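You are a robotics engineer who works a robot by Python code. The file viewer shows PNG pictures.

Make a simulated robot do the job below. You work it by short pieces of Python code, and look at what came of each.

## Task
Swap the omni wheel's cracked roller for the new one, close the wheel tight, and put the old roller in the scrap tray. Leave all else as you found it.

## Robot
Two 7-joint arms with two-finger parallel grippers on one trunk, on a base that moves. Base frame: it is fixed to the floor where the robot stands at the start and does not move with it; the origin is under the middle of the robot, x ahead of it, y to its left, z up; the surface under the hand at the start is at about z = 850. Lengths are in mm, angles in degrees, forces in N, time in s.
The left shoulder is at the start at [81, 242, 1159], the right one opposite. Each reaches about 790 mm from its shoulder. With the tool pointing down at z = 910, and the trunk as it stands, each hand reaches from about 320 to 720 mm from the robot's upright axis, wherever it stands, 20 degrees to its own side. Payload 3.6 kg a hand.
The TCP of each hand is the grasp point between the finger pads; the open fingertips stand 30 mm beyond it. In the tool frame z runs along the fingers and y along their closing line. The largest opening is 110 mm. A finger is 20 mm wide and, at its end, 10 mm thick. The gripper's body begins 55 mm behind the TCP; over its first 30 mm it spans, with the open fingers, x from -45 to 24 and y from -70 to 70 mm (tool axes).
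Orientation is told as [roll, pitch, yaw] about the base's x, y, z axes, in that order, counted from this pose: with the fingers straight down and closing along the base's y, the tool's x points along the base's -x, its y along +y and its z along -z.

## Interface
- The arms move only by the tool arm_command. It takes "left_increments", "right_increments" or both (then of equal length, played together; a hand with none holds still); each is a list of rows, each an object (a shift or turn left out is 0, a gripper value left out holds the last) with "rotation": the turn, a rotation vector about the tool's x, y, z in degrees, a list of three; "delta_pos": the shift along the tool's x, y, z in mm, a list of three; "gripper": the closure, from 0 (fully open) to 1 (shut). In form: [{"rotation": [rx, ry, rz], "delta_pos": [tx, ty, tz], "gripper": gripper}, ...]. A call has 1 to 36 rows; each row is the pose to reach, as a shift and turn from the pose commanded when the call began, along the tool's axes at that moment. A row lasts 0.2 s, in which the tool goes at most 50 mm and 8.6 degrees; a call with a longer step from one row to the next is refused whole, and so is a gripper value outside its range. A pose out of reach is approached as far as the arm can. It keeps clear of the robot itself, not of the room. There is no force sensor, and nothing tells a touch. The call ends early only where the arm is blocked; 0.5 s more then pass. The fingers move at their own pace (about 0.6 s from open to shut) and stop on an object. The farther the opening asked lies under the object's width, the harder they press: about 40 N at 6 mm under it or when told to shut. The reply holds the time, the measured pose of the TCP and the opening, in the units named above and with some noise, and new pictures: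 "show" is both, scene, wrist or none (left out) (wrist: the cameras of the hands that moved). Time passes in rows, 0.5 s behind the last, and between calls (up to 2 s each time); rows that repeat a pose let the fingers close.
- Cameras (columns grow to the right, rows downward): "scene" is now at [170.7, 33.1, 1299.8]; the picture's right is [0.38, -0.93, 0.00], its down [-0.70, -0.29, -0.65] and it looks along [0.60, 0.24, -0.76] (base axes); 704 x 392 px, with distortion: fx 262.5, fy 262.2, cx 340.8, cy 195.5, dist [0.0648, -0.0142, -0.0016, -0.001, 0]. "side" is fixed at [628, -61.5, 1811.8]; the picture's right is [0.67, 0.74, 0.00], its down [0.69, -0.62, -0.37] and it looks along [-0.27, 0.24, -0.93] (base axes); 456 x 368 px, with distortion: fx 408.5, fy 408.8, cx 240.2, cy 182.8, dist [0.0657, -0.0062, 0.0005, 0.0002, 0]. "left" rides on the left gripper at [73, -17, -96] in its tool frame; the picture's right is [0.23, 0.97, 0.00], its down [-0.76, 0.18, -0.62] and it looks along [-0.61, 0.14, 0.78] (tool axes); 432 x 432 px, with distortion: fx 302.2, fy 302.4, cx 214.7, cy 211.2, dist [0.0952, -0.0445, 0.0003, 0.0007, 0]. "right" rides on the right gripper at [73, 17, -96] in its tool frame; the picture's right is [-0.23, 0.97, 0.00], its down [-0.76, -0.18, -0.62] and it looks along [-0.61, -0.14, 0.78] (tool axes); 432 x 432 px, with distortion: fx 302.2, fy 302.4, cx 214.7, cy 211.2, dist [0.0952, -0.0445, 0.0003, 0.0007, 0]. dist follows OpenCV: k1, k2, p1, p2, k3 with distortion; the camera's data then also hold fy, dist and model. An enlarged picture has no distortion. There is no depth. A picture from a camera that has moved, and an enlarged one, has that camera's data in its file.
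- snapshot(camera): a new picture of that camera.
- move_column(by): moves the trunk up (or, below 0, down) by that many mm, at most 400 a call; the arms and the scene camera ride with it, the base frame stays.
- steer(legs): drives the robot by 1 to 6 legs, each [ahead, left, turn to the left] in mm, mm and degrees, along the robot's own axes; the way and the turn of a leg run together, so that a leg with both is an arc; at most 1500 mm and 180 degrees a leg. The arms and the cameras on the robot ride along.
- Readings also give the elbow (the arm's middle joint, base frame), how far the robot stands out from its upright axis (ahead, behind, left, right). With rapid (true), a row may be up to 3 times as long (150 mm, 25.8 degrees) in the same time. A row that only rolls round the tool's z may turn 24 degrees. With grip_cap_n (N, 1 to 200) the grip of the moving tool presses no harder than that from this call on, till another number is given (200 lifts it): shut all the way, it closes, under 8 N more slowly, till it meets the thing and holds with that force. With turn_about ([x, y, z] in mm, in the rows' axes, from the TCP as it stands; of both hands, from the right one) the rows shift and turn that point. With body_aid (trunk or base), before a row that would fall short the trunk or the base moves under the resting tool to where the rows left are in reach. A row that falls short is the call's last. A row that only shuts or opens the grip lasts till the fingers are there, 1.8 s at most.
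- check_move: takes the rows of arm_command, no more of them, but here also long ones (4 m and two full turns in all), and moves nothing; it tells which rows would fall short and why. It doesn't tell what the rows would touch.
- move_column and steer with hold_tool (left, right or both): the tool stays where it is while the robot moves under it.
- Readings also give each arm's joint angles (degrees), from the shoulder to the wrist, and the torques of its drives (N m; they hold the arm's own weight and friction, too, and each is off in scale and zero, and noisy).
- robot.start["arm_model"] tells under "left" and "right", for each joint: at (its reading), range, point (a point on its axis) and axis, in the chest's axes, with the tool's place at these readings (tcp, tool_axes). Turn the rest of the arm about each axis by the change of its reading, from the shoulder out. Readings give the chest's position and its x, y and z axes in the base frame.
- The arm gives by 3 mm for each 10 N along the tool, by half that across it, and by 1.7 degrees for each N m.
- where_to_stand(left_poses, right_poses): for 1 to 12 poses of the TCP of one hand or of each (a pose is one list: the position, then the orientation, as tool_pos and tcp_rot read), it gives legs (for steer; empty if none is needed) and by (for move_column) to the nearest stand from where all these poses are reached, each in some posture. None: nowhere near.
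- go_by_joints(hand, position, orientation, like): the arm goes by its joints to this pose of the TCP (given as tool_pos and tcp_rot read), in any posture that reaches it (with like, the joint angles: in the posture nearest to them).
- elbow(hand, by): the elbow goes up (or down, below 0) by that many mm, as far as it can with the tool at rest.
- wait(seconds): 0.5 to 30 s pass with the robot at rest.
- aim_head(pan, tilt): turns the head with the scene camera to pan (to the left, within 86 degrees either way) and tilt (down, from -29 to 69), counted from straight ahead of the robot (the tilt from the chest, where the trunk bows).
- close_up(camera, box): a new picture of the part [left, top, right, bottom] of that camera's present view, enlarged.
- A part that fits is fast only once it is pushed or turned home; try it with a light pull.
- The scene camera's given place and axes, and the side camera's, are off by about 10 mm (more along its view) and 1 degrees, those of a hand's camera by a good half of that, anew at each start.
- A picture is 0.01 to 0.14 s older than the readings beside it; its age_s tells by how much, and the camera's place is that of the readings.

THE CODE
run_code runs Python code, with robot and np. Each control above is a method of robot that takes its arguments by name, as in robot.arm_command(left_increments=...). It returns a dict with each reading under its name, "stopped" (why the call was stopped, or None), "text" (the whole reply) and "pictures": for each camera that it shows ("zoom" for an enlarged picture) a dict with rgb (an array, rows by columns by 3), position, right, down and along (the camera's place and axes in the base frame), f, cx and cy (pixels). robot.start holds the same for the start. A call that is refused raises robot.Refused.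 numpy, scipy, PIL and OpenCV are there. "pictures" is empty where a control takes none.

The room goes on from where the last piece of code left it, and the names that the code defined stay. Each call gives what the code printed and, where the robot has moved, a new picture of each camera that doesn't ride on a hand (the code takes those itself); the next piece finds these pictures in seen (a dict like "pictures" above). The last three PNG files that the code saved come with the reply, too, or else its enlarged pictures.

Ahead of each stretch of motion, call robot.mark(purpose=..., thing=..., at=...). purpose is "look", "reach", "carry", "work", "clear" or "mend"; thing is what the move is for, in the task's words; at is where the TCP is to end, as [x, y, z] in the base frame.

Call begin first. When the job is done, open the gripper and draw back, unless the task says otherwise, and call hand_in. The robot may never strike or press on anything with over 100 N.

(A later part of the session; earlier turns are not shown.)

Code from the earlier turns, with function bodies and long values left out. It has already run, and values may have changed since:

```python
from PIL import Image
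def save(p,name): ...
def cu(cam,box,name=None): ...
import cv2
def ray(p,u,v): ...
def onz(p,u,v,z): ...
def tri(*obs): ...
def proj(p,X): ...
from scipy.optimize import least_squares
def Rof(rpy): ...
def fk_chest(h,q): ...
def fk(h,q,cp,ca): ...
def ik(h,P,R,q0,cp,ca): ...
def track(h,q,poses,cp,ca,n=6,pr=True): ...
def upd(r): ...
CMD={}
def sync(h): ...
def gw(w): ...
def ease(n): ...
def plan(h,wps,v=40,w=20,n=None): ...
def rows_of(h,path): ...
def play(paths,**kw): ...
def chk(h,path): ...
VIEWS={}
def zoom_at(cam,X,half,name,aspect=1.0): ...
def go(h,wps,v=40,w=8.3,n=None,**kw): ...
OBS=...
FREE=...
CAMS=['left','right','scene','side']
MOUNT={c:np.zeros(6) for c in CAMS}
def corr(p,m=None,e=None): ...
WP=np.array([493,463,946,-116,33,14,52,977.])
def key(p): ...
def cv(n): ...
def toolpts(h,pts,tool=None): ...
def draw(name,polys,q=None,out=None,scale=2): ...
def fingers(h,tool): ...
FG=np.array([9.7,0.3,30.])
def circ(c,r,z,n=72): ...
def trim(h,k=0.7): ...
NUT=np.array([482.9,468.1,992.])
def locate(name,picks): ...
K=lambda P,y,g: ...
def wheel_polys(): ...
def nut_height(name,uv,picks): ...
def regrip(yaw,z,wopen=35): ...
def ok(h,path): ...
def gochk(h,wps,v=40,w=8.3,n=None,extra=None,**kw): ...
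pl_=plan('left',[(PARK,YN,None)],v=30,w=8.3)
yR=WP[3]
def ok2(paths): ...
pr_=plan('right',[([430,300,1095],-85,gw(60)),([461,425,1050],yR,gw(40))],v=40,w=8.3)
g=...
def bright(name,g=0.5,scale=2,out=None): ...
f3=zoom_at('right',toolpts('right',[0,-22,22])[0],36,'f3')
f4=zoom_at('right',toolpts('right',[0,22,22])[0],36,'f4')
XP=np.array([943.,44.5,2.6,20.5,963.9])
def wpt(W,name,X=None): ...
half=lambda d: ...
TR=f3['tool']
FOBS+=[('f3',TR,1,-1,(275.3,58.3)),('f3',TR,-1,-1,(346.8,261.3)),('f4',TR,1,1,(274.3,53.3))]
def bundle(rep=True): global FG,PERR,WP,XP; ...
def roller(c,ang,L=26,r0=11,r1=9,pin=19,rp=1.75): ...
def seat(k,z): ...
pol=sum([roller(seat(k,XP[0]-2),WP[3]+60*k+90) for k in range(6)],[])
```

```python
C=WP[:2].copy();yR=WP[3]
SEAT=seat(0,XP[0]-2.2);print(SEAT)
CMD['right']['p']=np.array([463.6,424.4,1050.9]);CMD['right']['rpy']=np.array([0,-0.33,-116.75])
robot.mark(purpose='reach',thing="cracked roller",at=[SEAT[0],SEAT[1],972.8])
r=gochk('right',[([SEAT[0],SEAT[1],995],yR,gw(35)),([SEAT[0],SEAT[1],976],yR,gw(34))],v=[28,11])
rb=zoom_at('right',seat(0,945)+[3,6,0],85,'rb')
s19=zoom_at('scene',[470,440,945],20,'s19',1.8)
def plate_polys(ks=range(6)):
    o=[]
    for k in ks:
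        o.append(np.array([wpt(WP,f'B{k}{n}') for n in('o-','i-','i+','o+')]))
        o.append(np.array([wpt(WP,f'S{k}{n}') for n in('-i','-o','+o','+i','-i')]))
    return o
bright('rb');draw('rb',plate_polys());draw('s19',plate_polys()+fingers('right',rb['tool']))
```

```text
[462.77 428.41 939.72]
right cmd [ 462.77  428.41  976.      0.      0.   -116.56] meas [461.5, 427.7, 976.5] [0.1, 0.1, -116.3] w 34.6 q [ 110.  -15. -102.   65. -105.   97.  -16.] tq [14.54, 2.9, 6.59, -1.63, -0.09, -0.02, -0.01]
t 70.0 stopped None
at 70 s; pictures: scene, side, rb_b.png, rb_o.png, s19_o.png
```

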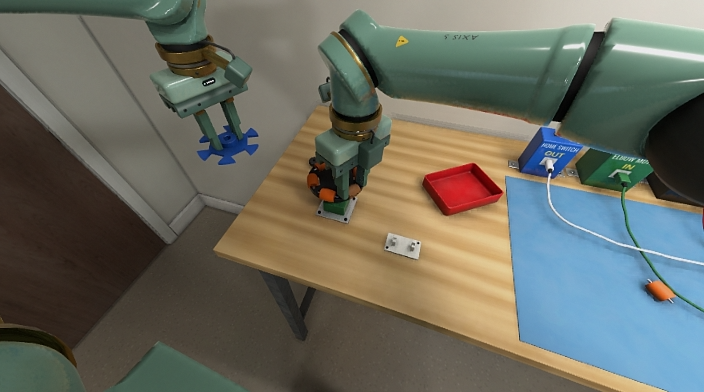

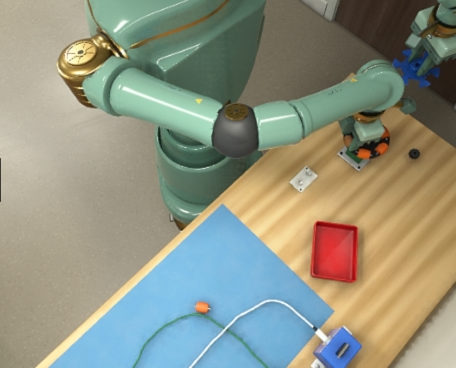

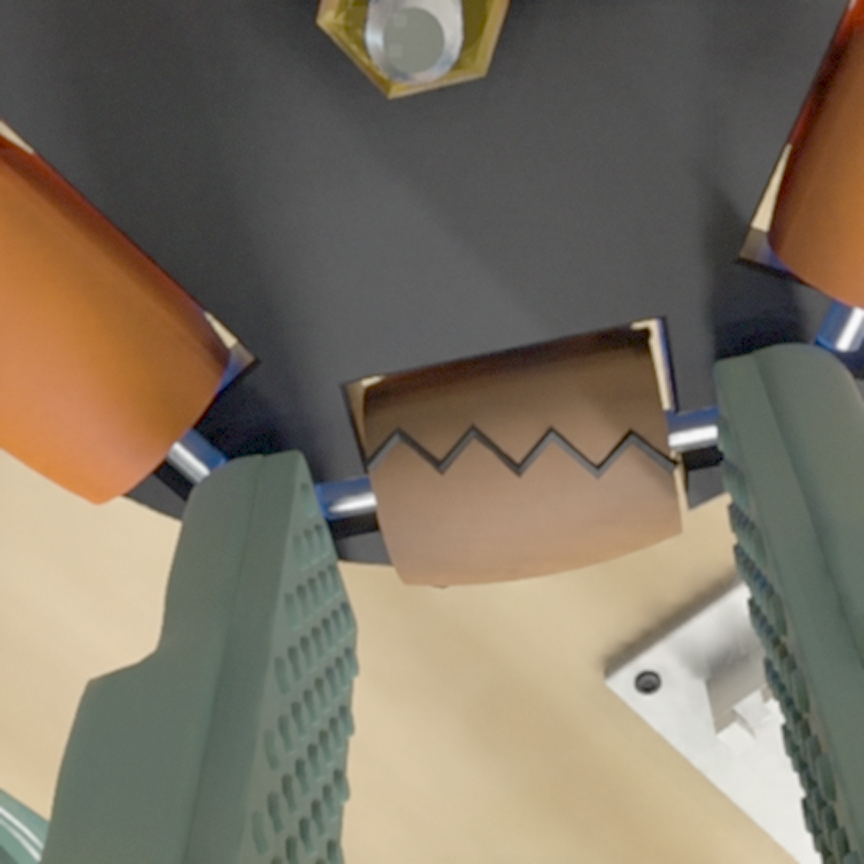

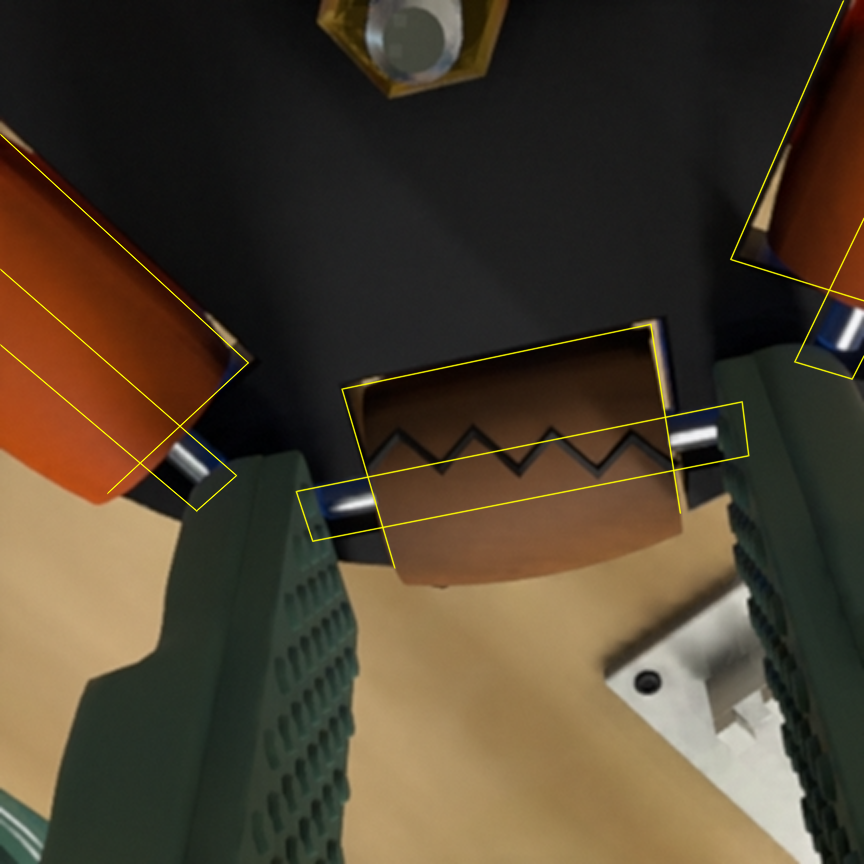

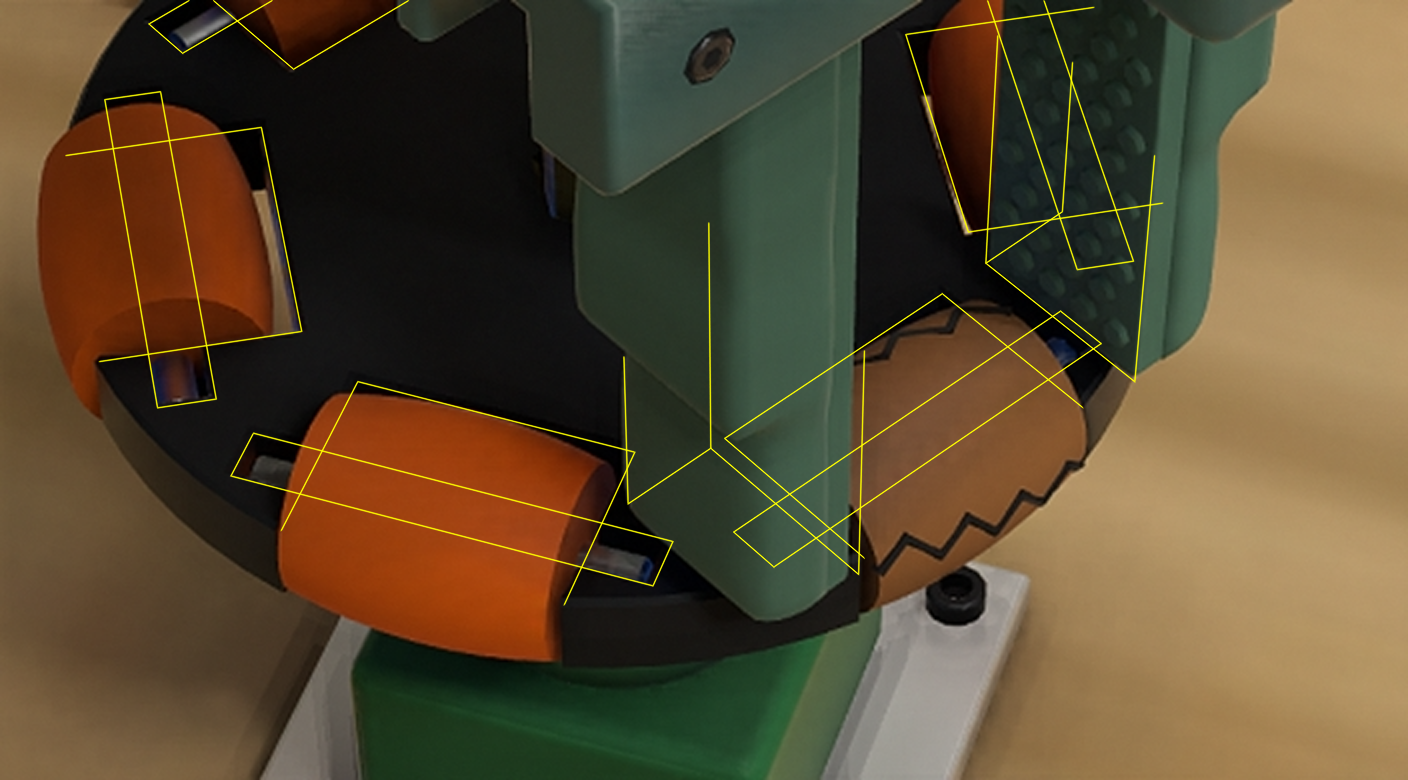

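```python
pk=half({'B0i-':(341,383),'B0i+':(666,317),'B0o+':(689,510),'B1i-':(737,260),'B5i+':(259,360),'stud':(412,40),'r-+':(648,682)})
Pt=locate('rb',pk);OBS['rb']=pk
CMD['right']['p']=Pt.copy();CMD['right']['rpy']=np.array([0.05,0.05,-116.4])
G0=np.r_[SEAT[:2],972.8]
robot.mark(purpose='reach',thing="cracked roller",at=G0.tolist())
r=play({'right':[K(G0,yR,gw(33)),K(G0,yR,gw(31)),K(G0,yR,1.0)]},grip_cap_n=20)
rc=zoom_at('right',seat(0,945)+[3,6,0],85,'rc')
s20=zoom_at('scene',[470,440,945],20,'s20',1.8)
bright('rc');draw('s20',fingers('right',rc['tool']))
```

```text
res [ 4.4  1.  -2.9  1.6 -0.1  0.1  1.9 -2.5 -1.5 -0.8 -1.3  0.5 -0.1  0.3] e [-0.98  0.21 -0.27 -0.02 -0.01  0.08] tool read [461.5 427.7 976.5] tool seen [460.61 427.82 976.24]
right cmd [ 462.77  428.41  972.8     0.      0.   -116.56] meas [462.7, 428.3, 974.9] [0.0, 0.1, -116.7] w 25.0 q [ 109.  -15. -102.   64. -105.   97.  -16.] tq [14.46, 2.79, 6.34, -1.48, -0.05, 0.06, 0.02]
t 71.1 stopped None
at 71 s; pictures: scene, side, s20.png, rc_b.png, s20_o.png
```

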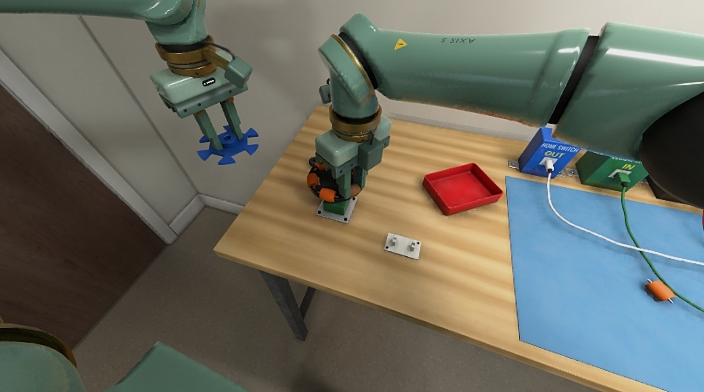

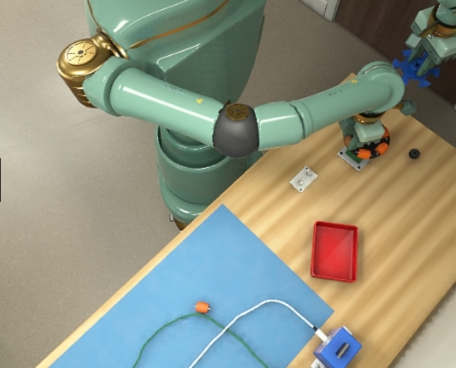

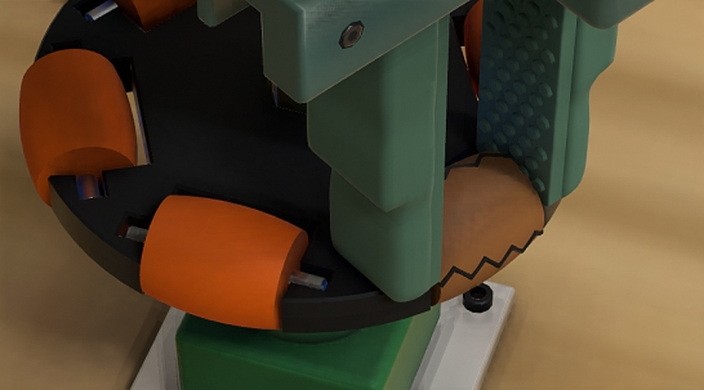

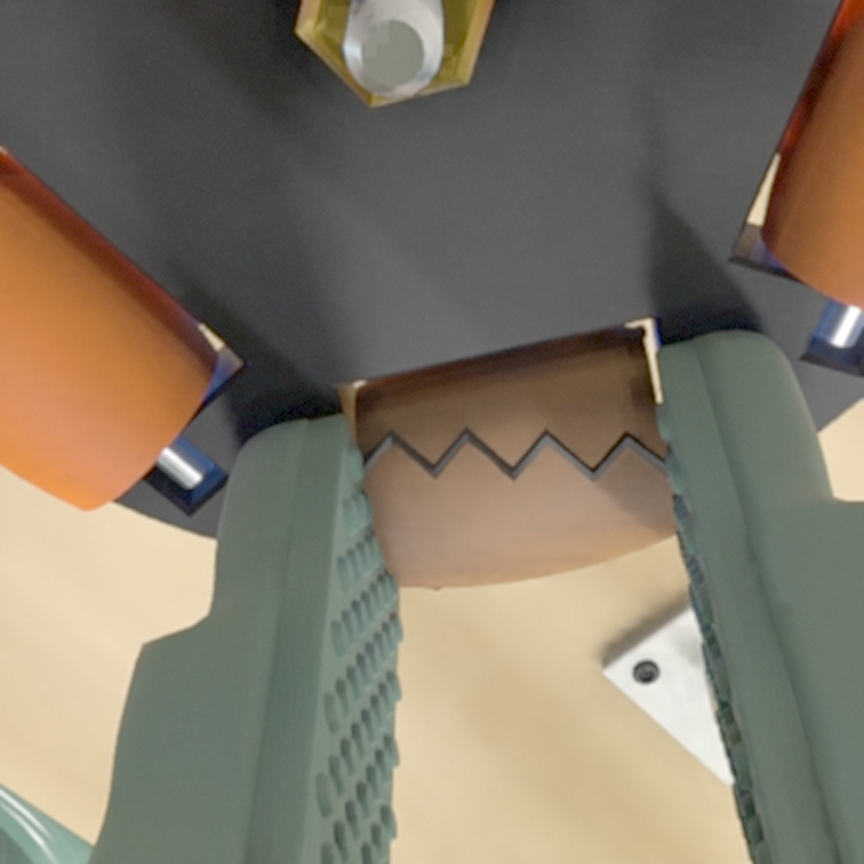

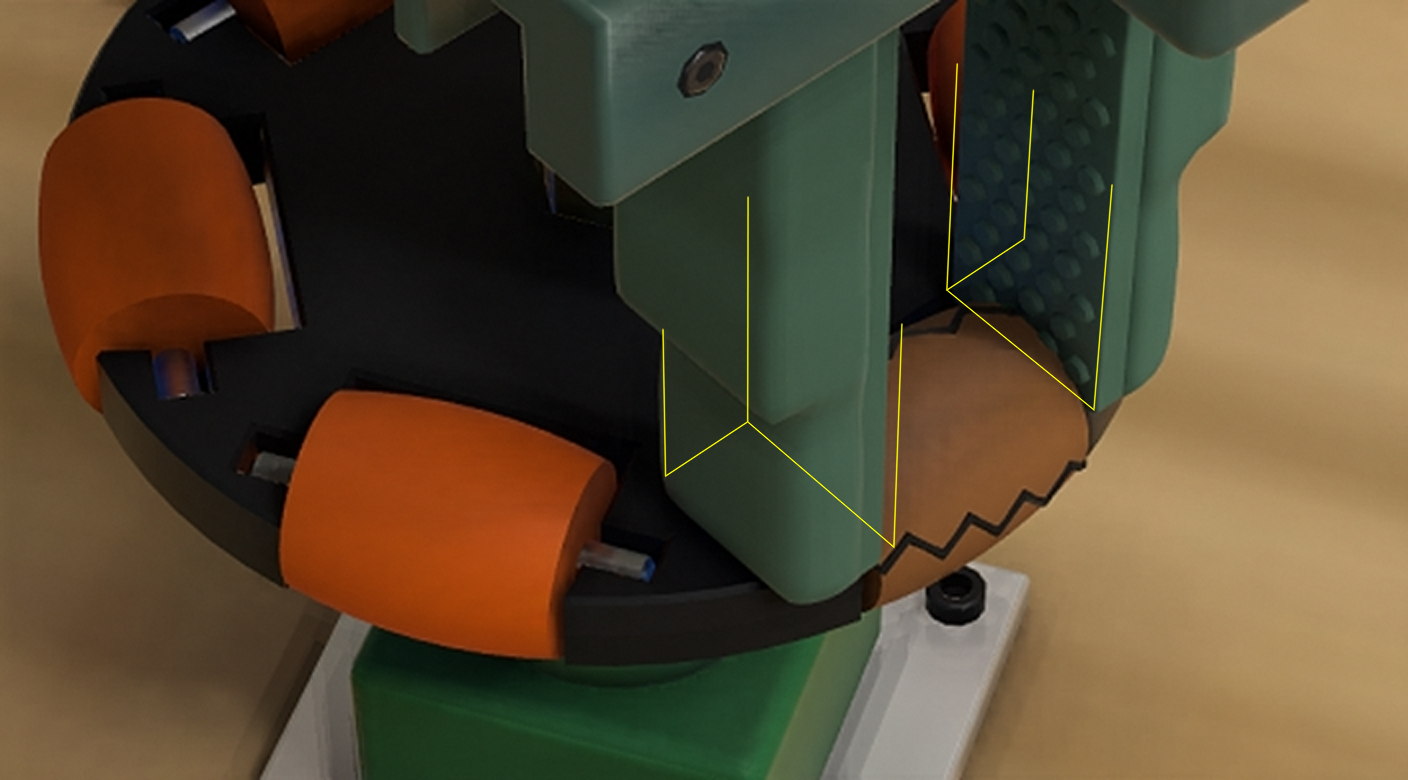

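```python
pk=half({'B0i-':(337,384),'B0i+':(658,317),'B1i-':(729,260),'B5i+':(246,364),'stud':(392,56),'r-+':(646,672),'S5+i':(229,479),'S5+o':(190,516),'S1-i':(800,359)})
Pt=locate('rc',pk);OBS['rc']=pk
OLD=dict(seen=Pt.copy())
robot.mark(purpose='carry',thing="cracked roller",at=[G0[0],G0[1],1005])
r=gochk('right',[(G0+[0,0,14],yR,None),(G0+[0,0,32],yR,None)],v=[6,14])
rd=zoom_at('right',toolpts('right',[0,0,45])[0],110,'rd')
s21=zoom_at('scene',[622,235,865],30,'s21',1.8)
sd3=zoom_at('side',[622,235,865],40,'sd3',1.24)
```

```text
res [ 0.8  3.  -3.1  2.8  1.9 -1.6 -1.4  0.2 -0.3 -1.7  0.4 -0.1  1.7 -0.8  1.1 -1.4 -0.7  0.1] e [-0.37 -0.04 -0.34 -0.07 -0.    0.04] tool read [462.7 428.3 974.9] tool seen [462.37 428.11 974.63]
right cmd [ 462.77  428.41 1004.8     0.      0.   -116.56] meas [462.1, 428.3, 1005.4] [-0.1, 0.1, -116.7] w 24.9 q [ 113.  -15. -100.   64. -103.  100.  -18.] tq [14.39, 3.28, 6.29, -1.99, -0.08, 0.04, -0.07]
t 72.5 stopped None
at 73 s; pictures: scene, side, rd.png, s21.png, sd3.png
```

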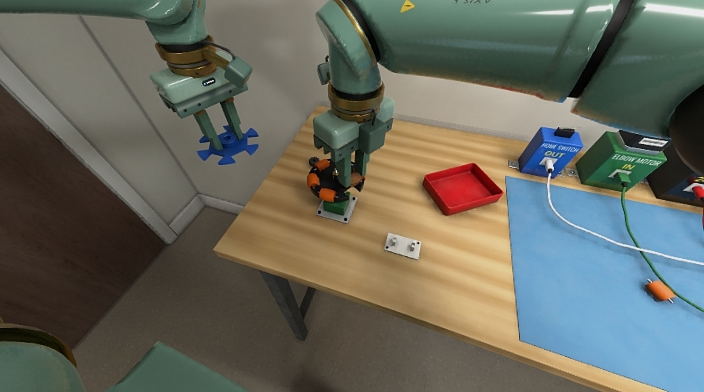

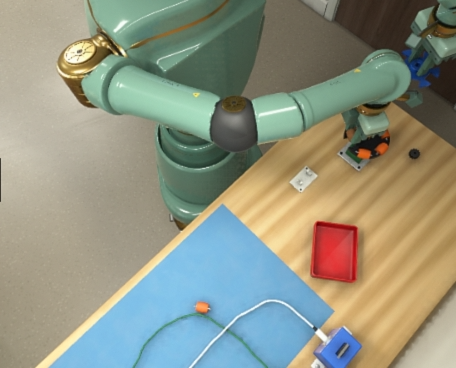

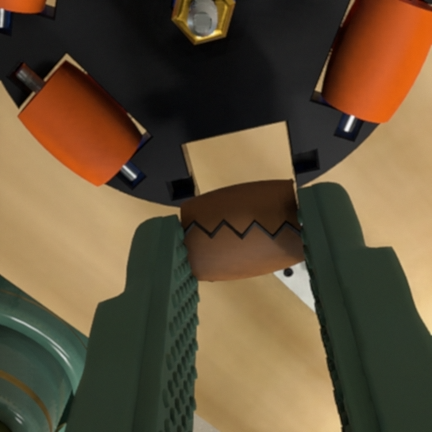

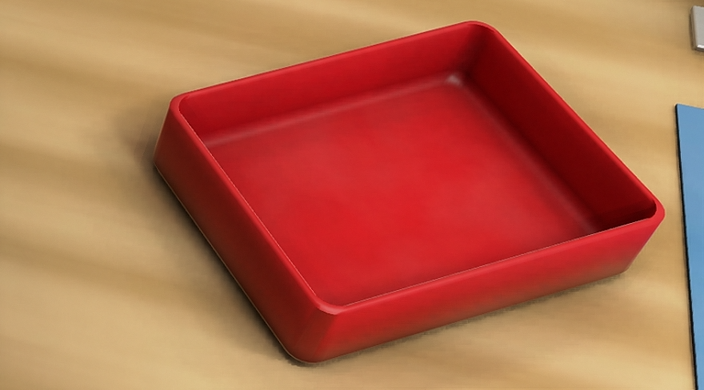

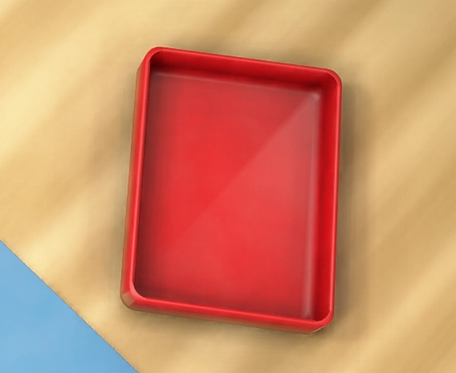

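```python
a=cv('s21');b=cv('sd3')
TC=np.array([tri((a,*u),(b,*v))[0] for u,v in [((330,317),(150,46)),((173,96),(341,72)),((477,19),(331,327)),((665,211),(128,303))]]);print(TC,TC.mean(0))
print('floor corner',tri((a,455,80),(b,309,316)))
TM=TC.mean(0)
D=np.array([TM[0]-5,TM[1],901.5])
robot.mark(purpose='carry',thing="old roller",at=D.tolist())
r=gochk('right',[([500,380,1005],-110,None),([D[0]-25,D[1]+30,975],-92,None),([D[0],D[1],935],-86,None),(D,-86,None)],v=[40,42,35,18])
re_=zoom_at('right',toolpts('right',[0,0,40])[0],130,'re')
s22=zoom_at('scene',[622,235,875],30,'s22',1.8)
```

```text
[[540.92 250.87 880.26]
 [615.32 312.76 881.95]
 [698.45 217.95 876.92]
 [625.5  153.73 877.56]] [620.05 233.83 879.17]
floor corner (array([688.46, 218.54, 856.63]), [0.2405242672484856, 0.2405242672485569])
right cmd [615.05 233.83 901.5    0.     0.   -86.  ] meas [613.6, 234.2, 899.6] [0.2, 0.4, -86.2] w 24.9 q [ 101.    3. -110.   50. -102.   89.  -75.] tq [18.27, 0.86, 5.65, -1.5, -0.07, -0.03, -0.01]
t 74.9 stopped None
at 75 s; pictures: scene, side, re.png, s22.png
```

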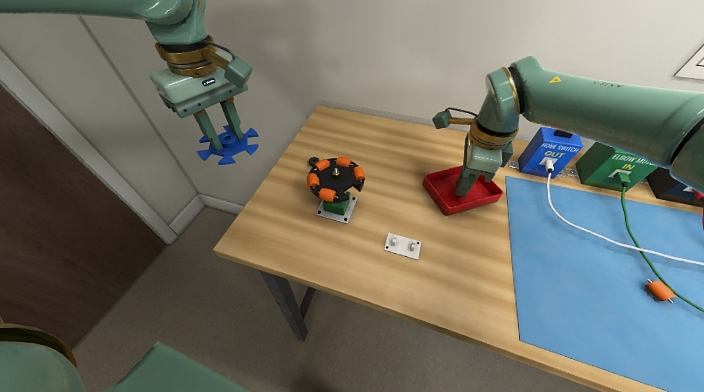

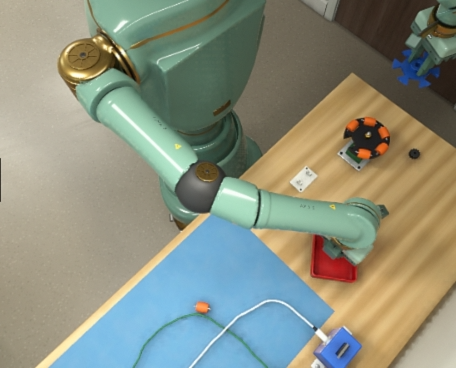

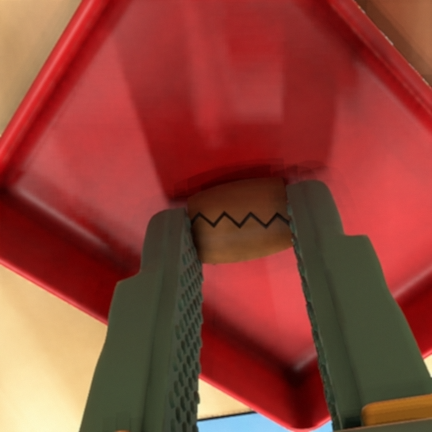

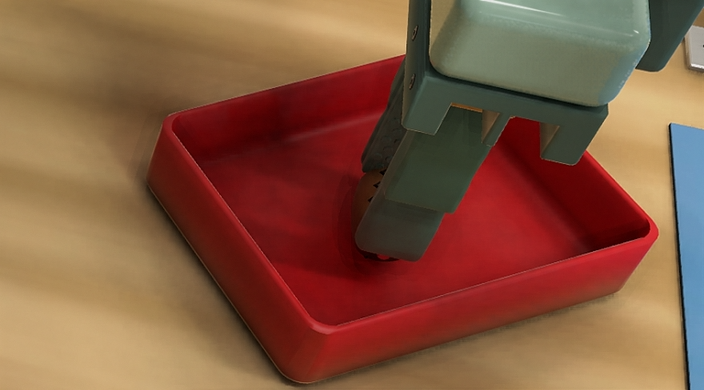

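```python
NR=(FREE['A']+FREE['B'])/2;dAB=FREE['A']-FREE['B'];yN=np.degrees(np.arctan2(dAB[1],dAB[0]))-90;print(NR,yN)
s23=zoom_at('scene',NR,16,'s23',1.8)
robot.mark(purpose='clear',thing="old roller",at=D.tolist())
r=play({'right':[K(D,-86,gw(40))]})
robot.mark(purpose='reach',thing="new roller",at=[NR[0],NR[1],897])
r=gochk('right',[([D[0],D[1],935],-86,None),([D[0]-20,D[1]-45,965],-81,None),([NR[0]+8,NR[1]+30,960],yN-2,None),([NR[0],NR[1],930],yN,None)],v=[25,40,44,28])
rf=zoom_at('right',NR,50,'rf')
s24=zoom_at('scene',[622,235,875],30,'s24',1.8)
Image.fromarray(s23['rgb']).save('s23.png')
```

```text
[509.86 -73.66 864.33] -53.266123452608205
right cmd [615.05 233.83 901.5    0.     0.   -86.  ] meas [613.8, 234.2, 899.5] [0.1, 0.4, -86.2] w 39.9 q [ 101.    3. -110.   50. -102.   89.  -76.] tq [17.82, 0.31, 5.23, -2.08, 0.0, 0.05, -0.05]
t 75.7 stopped None
right cmd [509.86 -73.66 930.     0.     0.   -53.27] meas [510.3, -73.6, 926.4] [0.3, 0.3, -53.4] w 39.9 q [ 116.   58. -121.   95. -107.   86. -118.] tq [13.17, -2.59, 7.19, -1.15, -0.13, 0.07, 0.02]
t 78.4 stopped None
at 78 s; pictures: scene, side, rf.png, s24.png, s23.png
```

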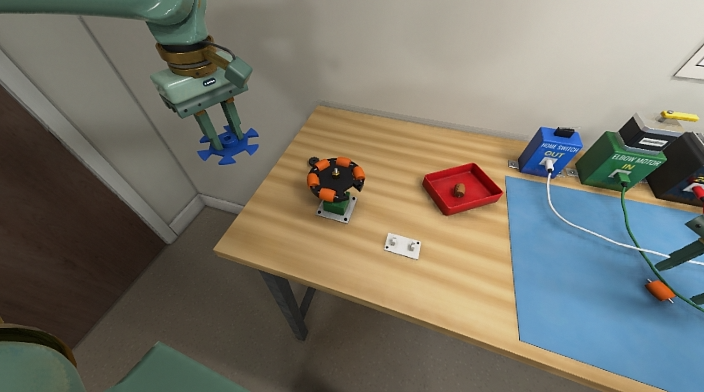

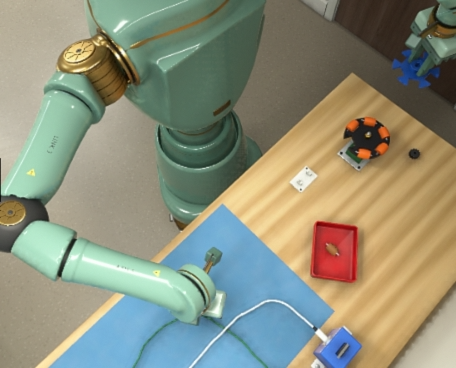

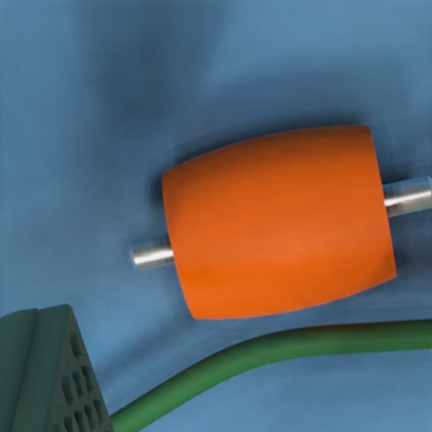

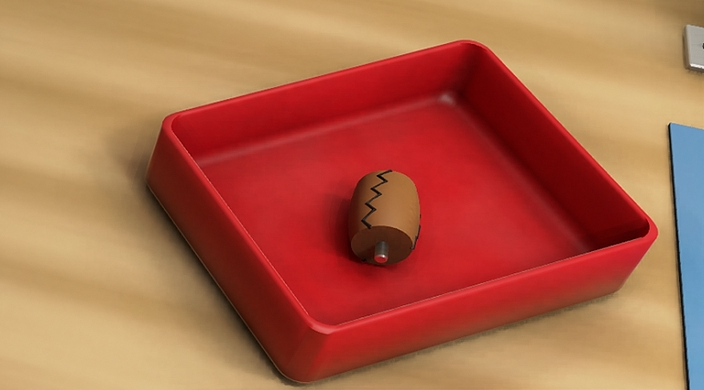

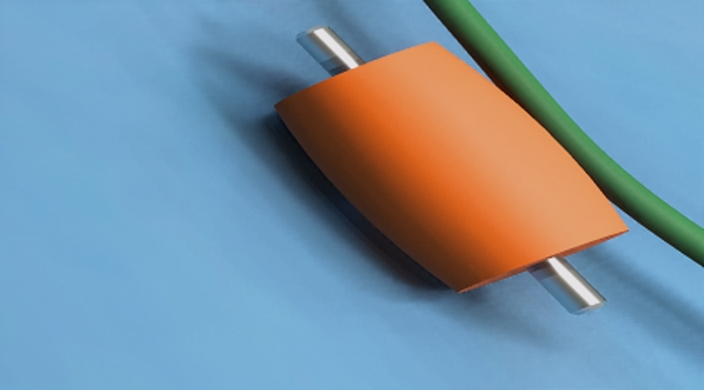

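```python
rg=zoom_at('right',NR+[2,2,0],62,'rg')
s25=zoom_at('scene',NR+[0,0,15],26,'s25',1.8)
bright('rg',0.8);bright('s25',0.8)
print(proj(cv('rg'),[FREE['A'],FREE['B']])*2)
```

```text
[[722.31 381.  ]
 [245.69 488.79]]
at 78 s; pictures: s25.png, rg_b.png, s25_b.png
```

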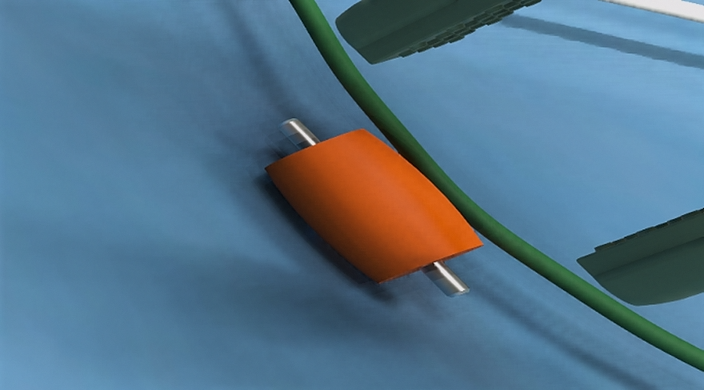

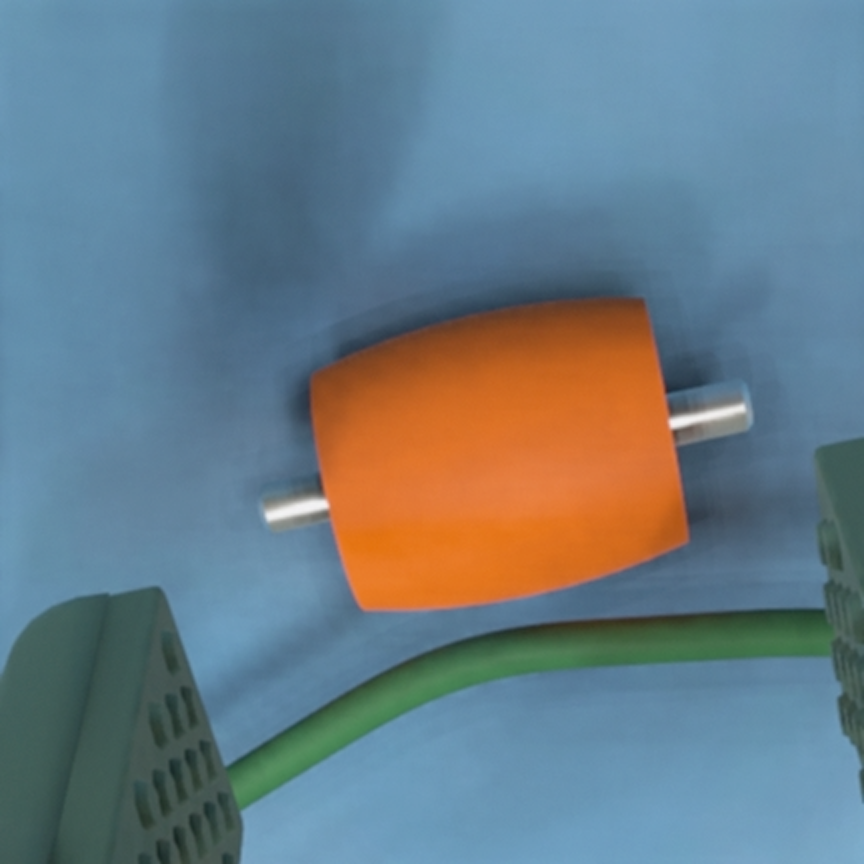

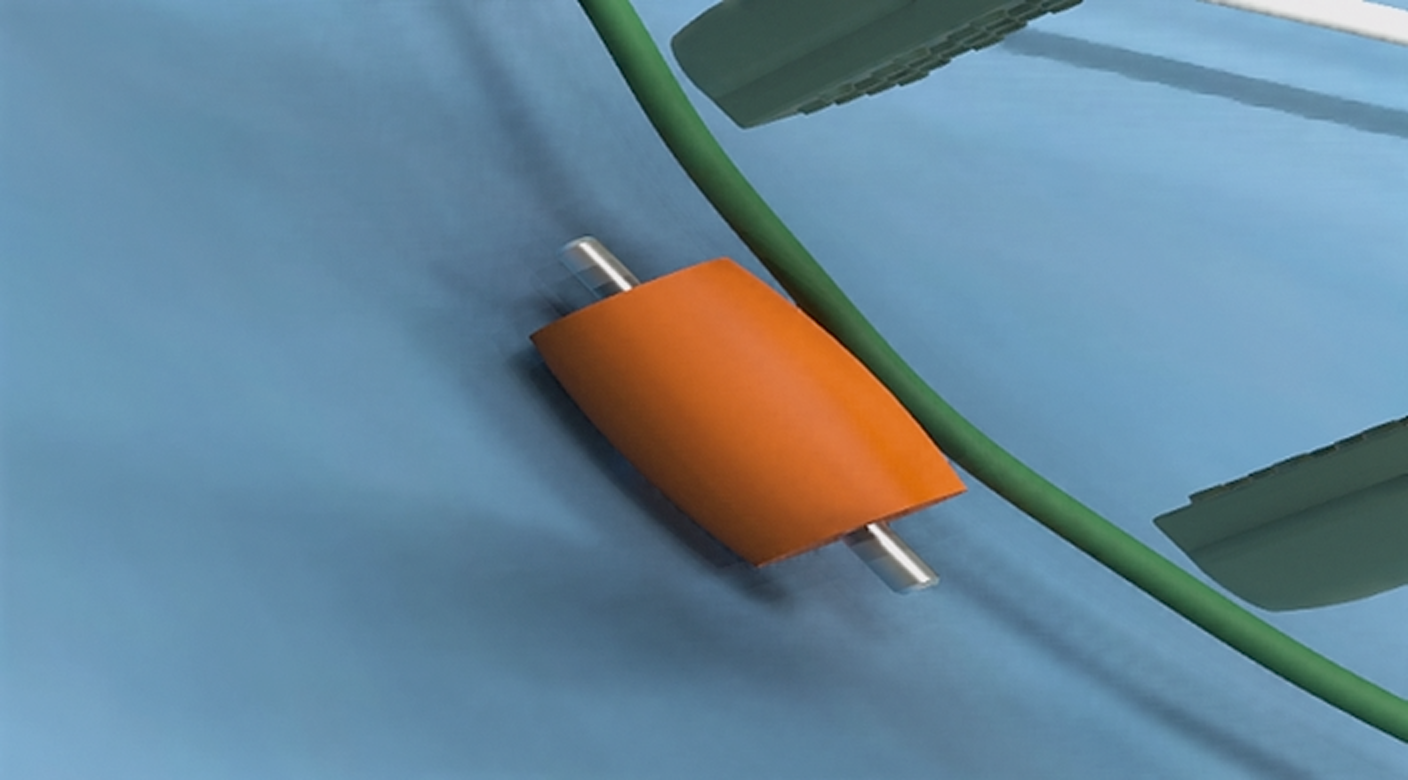

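```python
OBS['rg']=half({'A':(751,404),'B':(260,512)});OBS['s25']=half({'A':(575,246),'B':(918,588)});OBS['s23']={'A':(311,31),'B':(589,308)}
TR2=rg['tool']
FOBS+=[('s25',TR2,1,1,(372.8,63.8)),('s25',TR2,1,-1,(576.3,260.3)),('rg',TR2,1,-1,(80.8,292)),('rg',TR2,1,1,(406.3,223.8))]
bundle()
NR=(FREE['A']+FREE['B'])/2;dAB=FREE['A']-FREE['B'];yN=np.degrees(np.arctan2(dAB[1],dAB[0]))-90;print(NR,yN,np.linalg.norm(dAB))
pol=roller(NR,yN+90)
draw('rg',pol);draw('s25',pol+fingers('right',TR2))
```

```text
l1 1.0  | l2 0.2  | la1 0.9  | la2 0.5  | la3 0.2  | lb1 1.1  | lb2 0.1  | s2 0.8  | s1 0.6  | s3 0.1  | z6 1.2 [('0o+', [-1.5, -3.8])] | z1 0.3  | z3 0.4  | z2 1.0  | z8 0.6  | z4 1.1  | z5 0.8  | r1 1.3  | s4 0.6  | f1 0.3  | f2 1.0  | ra 1.2  | f4 0.4  | s17 1.0  | lc 0.6  | ld 0.6  | ln 0.7  | lg 0.8  | rb 1.7 [('B0i-', [4.3, 0.7])] | rc 1.4  | rg 1.2  | s25 0.4  | s23 0.4  | F f1 [ 2.8 -0.4] F f2 [ 2.9 -1.5] F f2 [5.5 0.9] F s4 [ 2.5 -0.2] F s1 [3.4 0.2] F s1 [ 1.7 -5.9] F s1 [-0.1 -1.7] F z7 [-1.   3.1] F f3 [ 4.  -0.3] F f3 [ 1.  -0.5] F f4 [3.  1.9] F s25 [-0.4  2.1] F s25 [-1.3  0. ] F rg [-1.1 -0.3] F rg [-2.6  0.3] 
W [ 482.54  467.88  947.43 -116.47   32.27   13.78   51.54  975.62] sd [0.24 0.24 0.53 0.09 0.06 0.03 0.09 0.53] 
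X [941.7   44.18   2.75  20.61 964.01] finger [ 9.45  0.75 29.98]
left [ 2.94 -3.05 -0.48 -0.09  0.02 -0.45] [0.31 0.37 0.55 0.1  0.1  0.1 ]
right [-6.29 -0.48  6.31  0.27 -0.09 -0.15] [0.32 0.42 0.63 0.13 0.11 0.14]
scene [-4.97  2.12 -1.18 -0.55 -0.71 -0.33] [0.88 0.86 0.84 0.11 0.1  0.1 ]
side [ 2.42  0.66 -1.74  0.16 -0.33  0.02] [4.6  4.98 2.05 0.31 0.3  0.17]
b-- [455.27 437.28 856.48] [0.55 0.46 1.02]
b-+ [451.85 494.8  856.69] [0.79 0.68 1.36]
b+- [513.19 440.74 856.51] [0.64 0.48 1.  ]
r-+ [426.47 341.29 854.03] [0.32 0.3  0.66]
r+- [457.58 289.26 854.04] [0.38 0.33 0.71]
A [526.31 -62.37 864.54] [0.69 0.69 1.05]
B [495.7  -85.14 864.75] [0.64 0.76 1.07]
left [ 271.2  398.3 1226.7] [ 0.49 -0.36  0.26 -0.07 -0.11 -0.06]
left [ 474.2  396.7 1074.4] [ 0.56 -0.1   0.12  0.02 -0.07 -0.04]
left [ 480.1  528.9 1175.2] [-0.82 -0.71 -0.15 -0.08  0.05  0.03]
left [ 491.2  395.6 1089.3] [ 0.39 -0.8  -0.01 -0.08  0.   -0.5 ]
left [ 547.   432.3 1085.7] [ 0.18  0.49  0.31  0.06 -0.01 -0.03]
left [ 547.3  433.8 1088.2] [ 0.31  0.47 -0.6   0.02 -0.12  0.04]
left [ 548.3  419.8 1124.8] [ 0.08  0.13  0.    0.01 -0.03  0.1 ]
right [ 274.6   55.4 1230.4] [-0.11 -0.11  0.08 -0.03 -0.   -0.05]
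right [ 480.4   -6.1 1022.1] [-0.46  0.31 -0.89  0.08  0.07 -0.02]
right [ 509.3  485.8 1072. ] [-0.52  0.16  0.04  0.02  0.01  0.04]
right [ 510.4  486.5 1069. ] [ 0.06 -0.07 -0.03 -0.05 -0.01  0.02]
right [ 511.2  482.2 1145.8] [ 0.02  0.17  0.56  0.03  0.04 -0.01]
[511.   -73.75 864.64] -53.35165096986978 38.14855527044695
at 78 s; pictures: rg_o.png, s25_o.png
```

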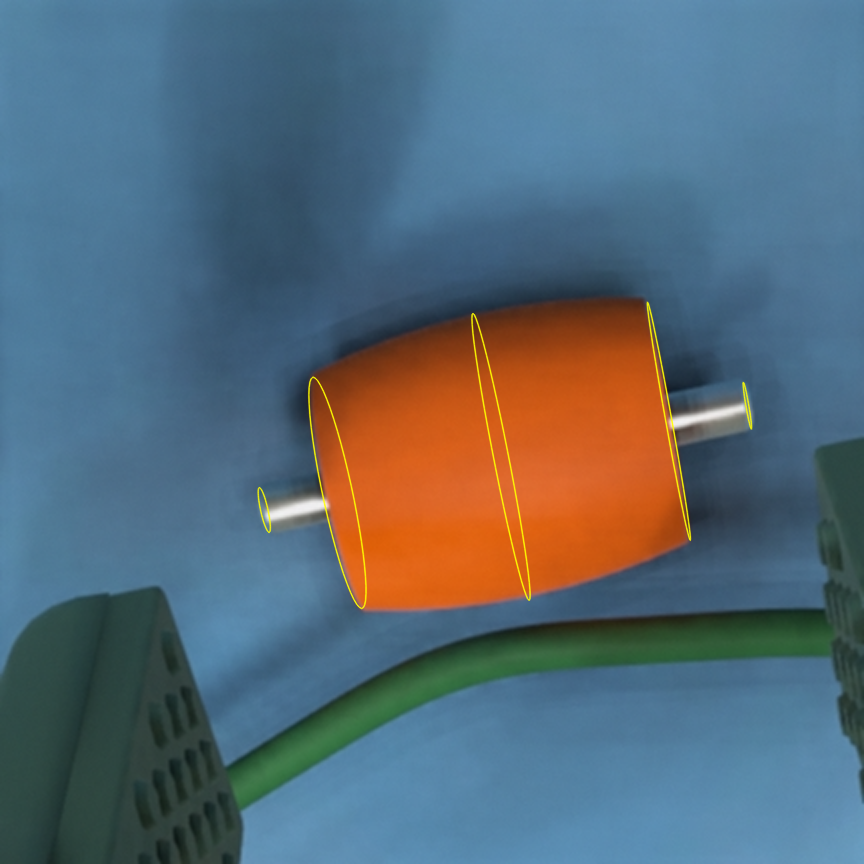

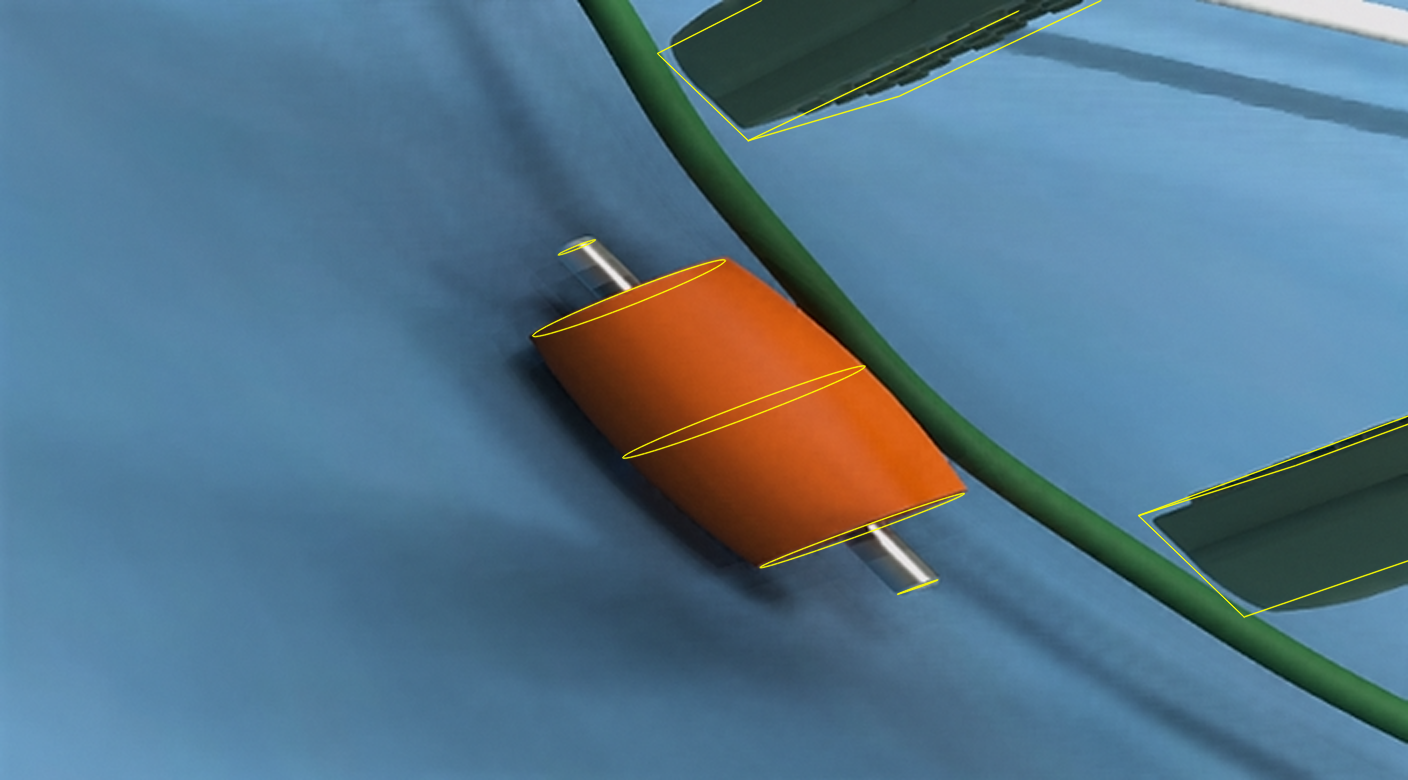

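```python
CMD['right']['p']=np.array([509.9,-73.3,925.6]);CMD['right']['rpy']=np.array([0.33,0.33,-53.4])
G1=np.r_[NR[:2],898.5]
robot.mark(purpose='reach',thing="new roller",at=G1.tolist())
r=gochk('right',[(G1+[0,0,0.8],yN,gw(34))],v=10)
rh=zoom_at('right',NR+[0,0,3],72,'rh')
s26=zoom_at('scene',NR+[0,0,8],24,'s26',1.8)
pol=roller(NR,yN+90)
draw('rh',pol);draw('s26',pol+fingers('right',rh['tool']))
```

```text
right cmd [511.   -73.75 899.3    0.     0.   -53.35] meas [509.9, -73.2, 901.0] [0.1, -0.1, -53.3] w 34.4 q [ 113.   57. -121.   94. -108.   82. -116.] tq [12.61, -2.02, 7.38, -1.15, -0.1, -0.05, 0.01]
t 80.0 stopped None
at 80 s; pictures: scene, side, s26.png, rh_o.png, s26_o.png
```

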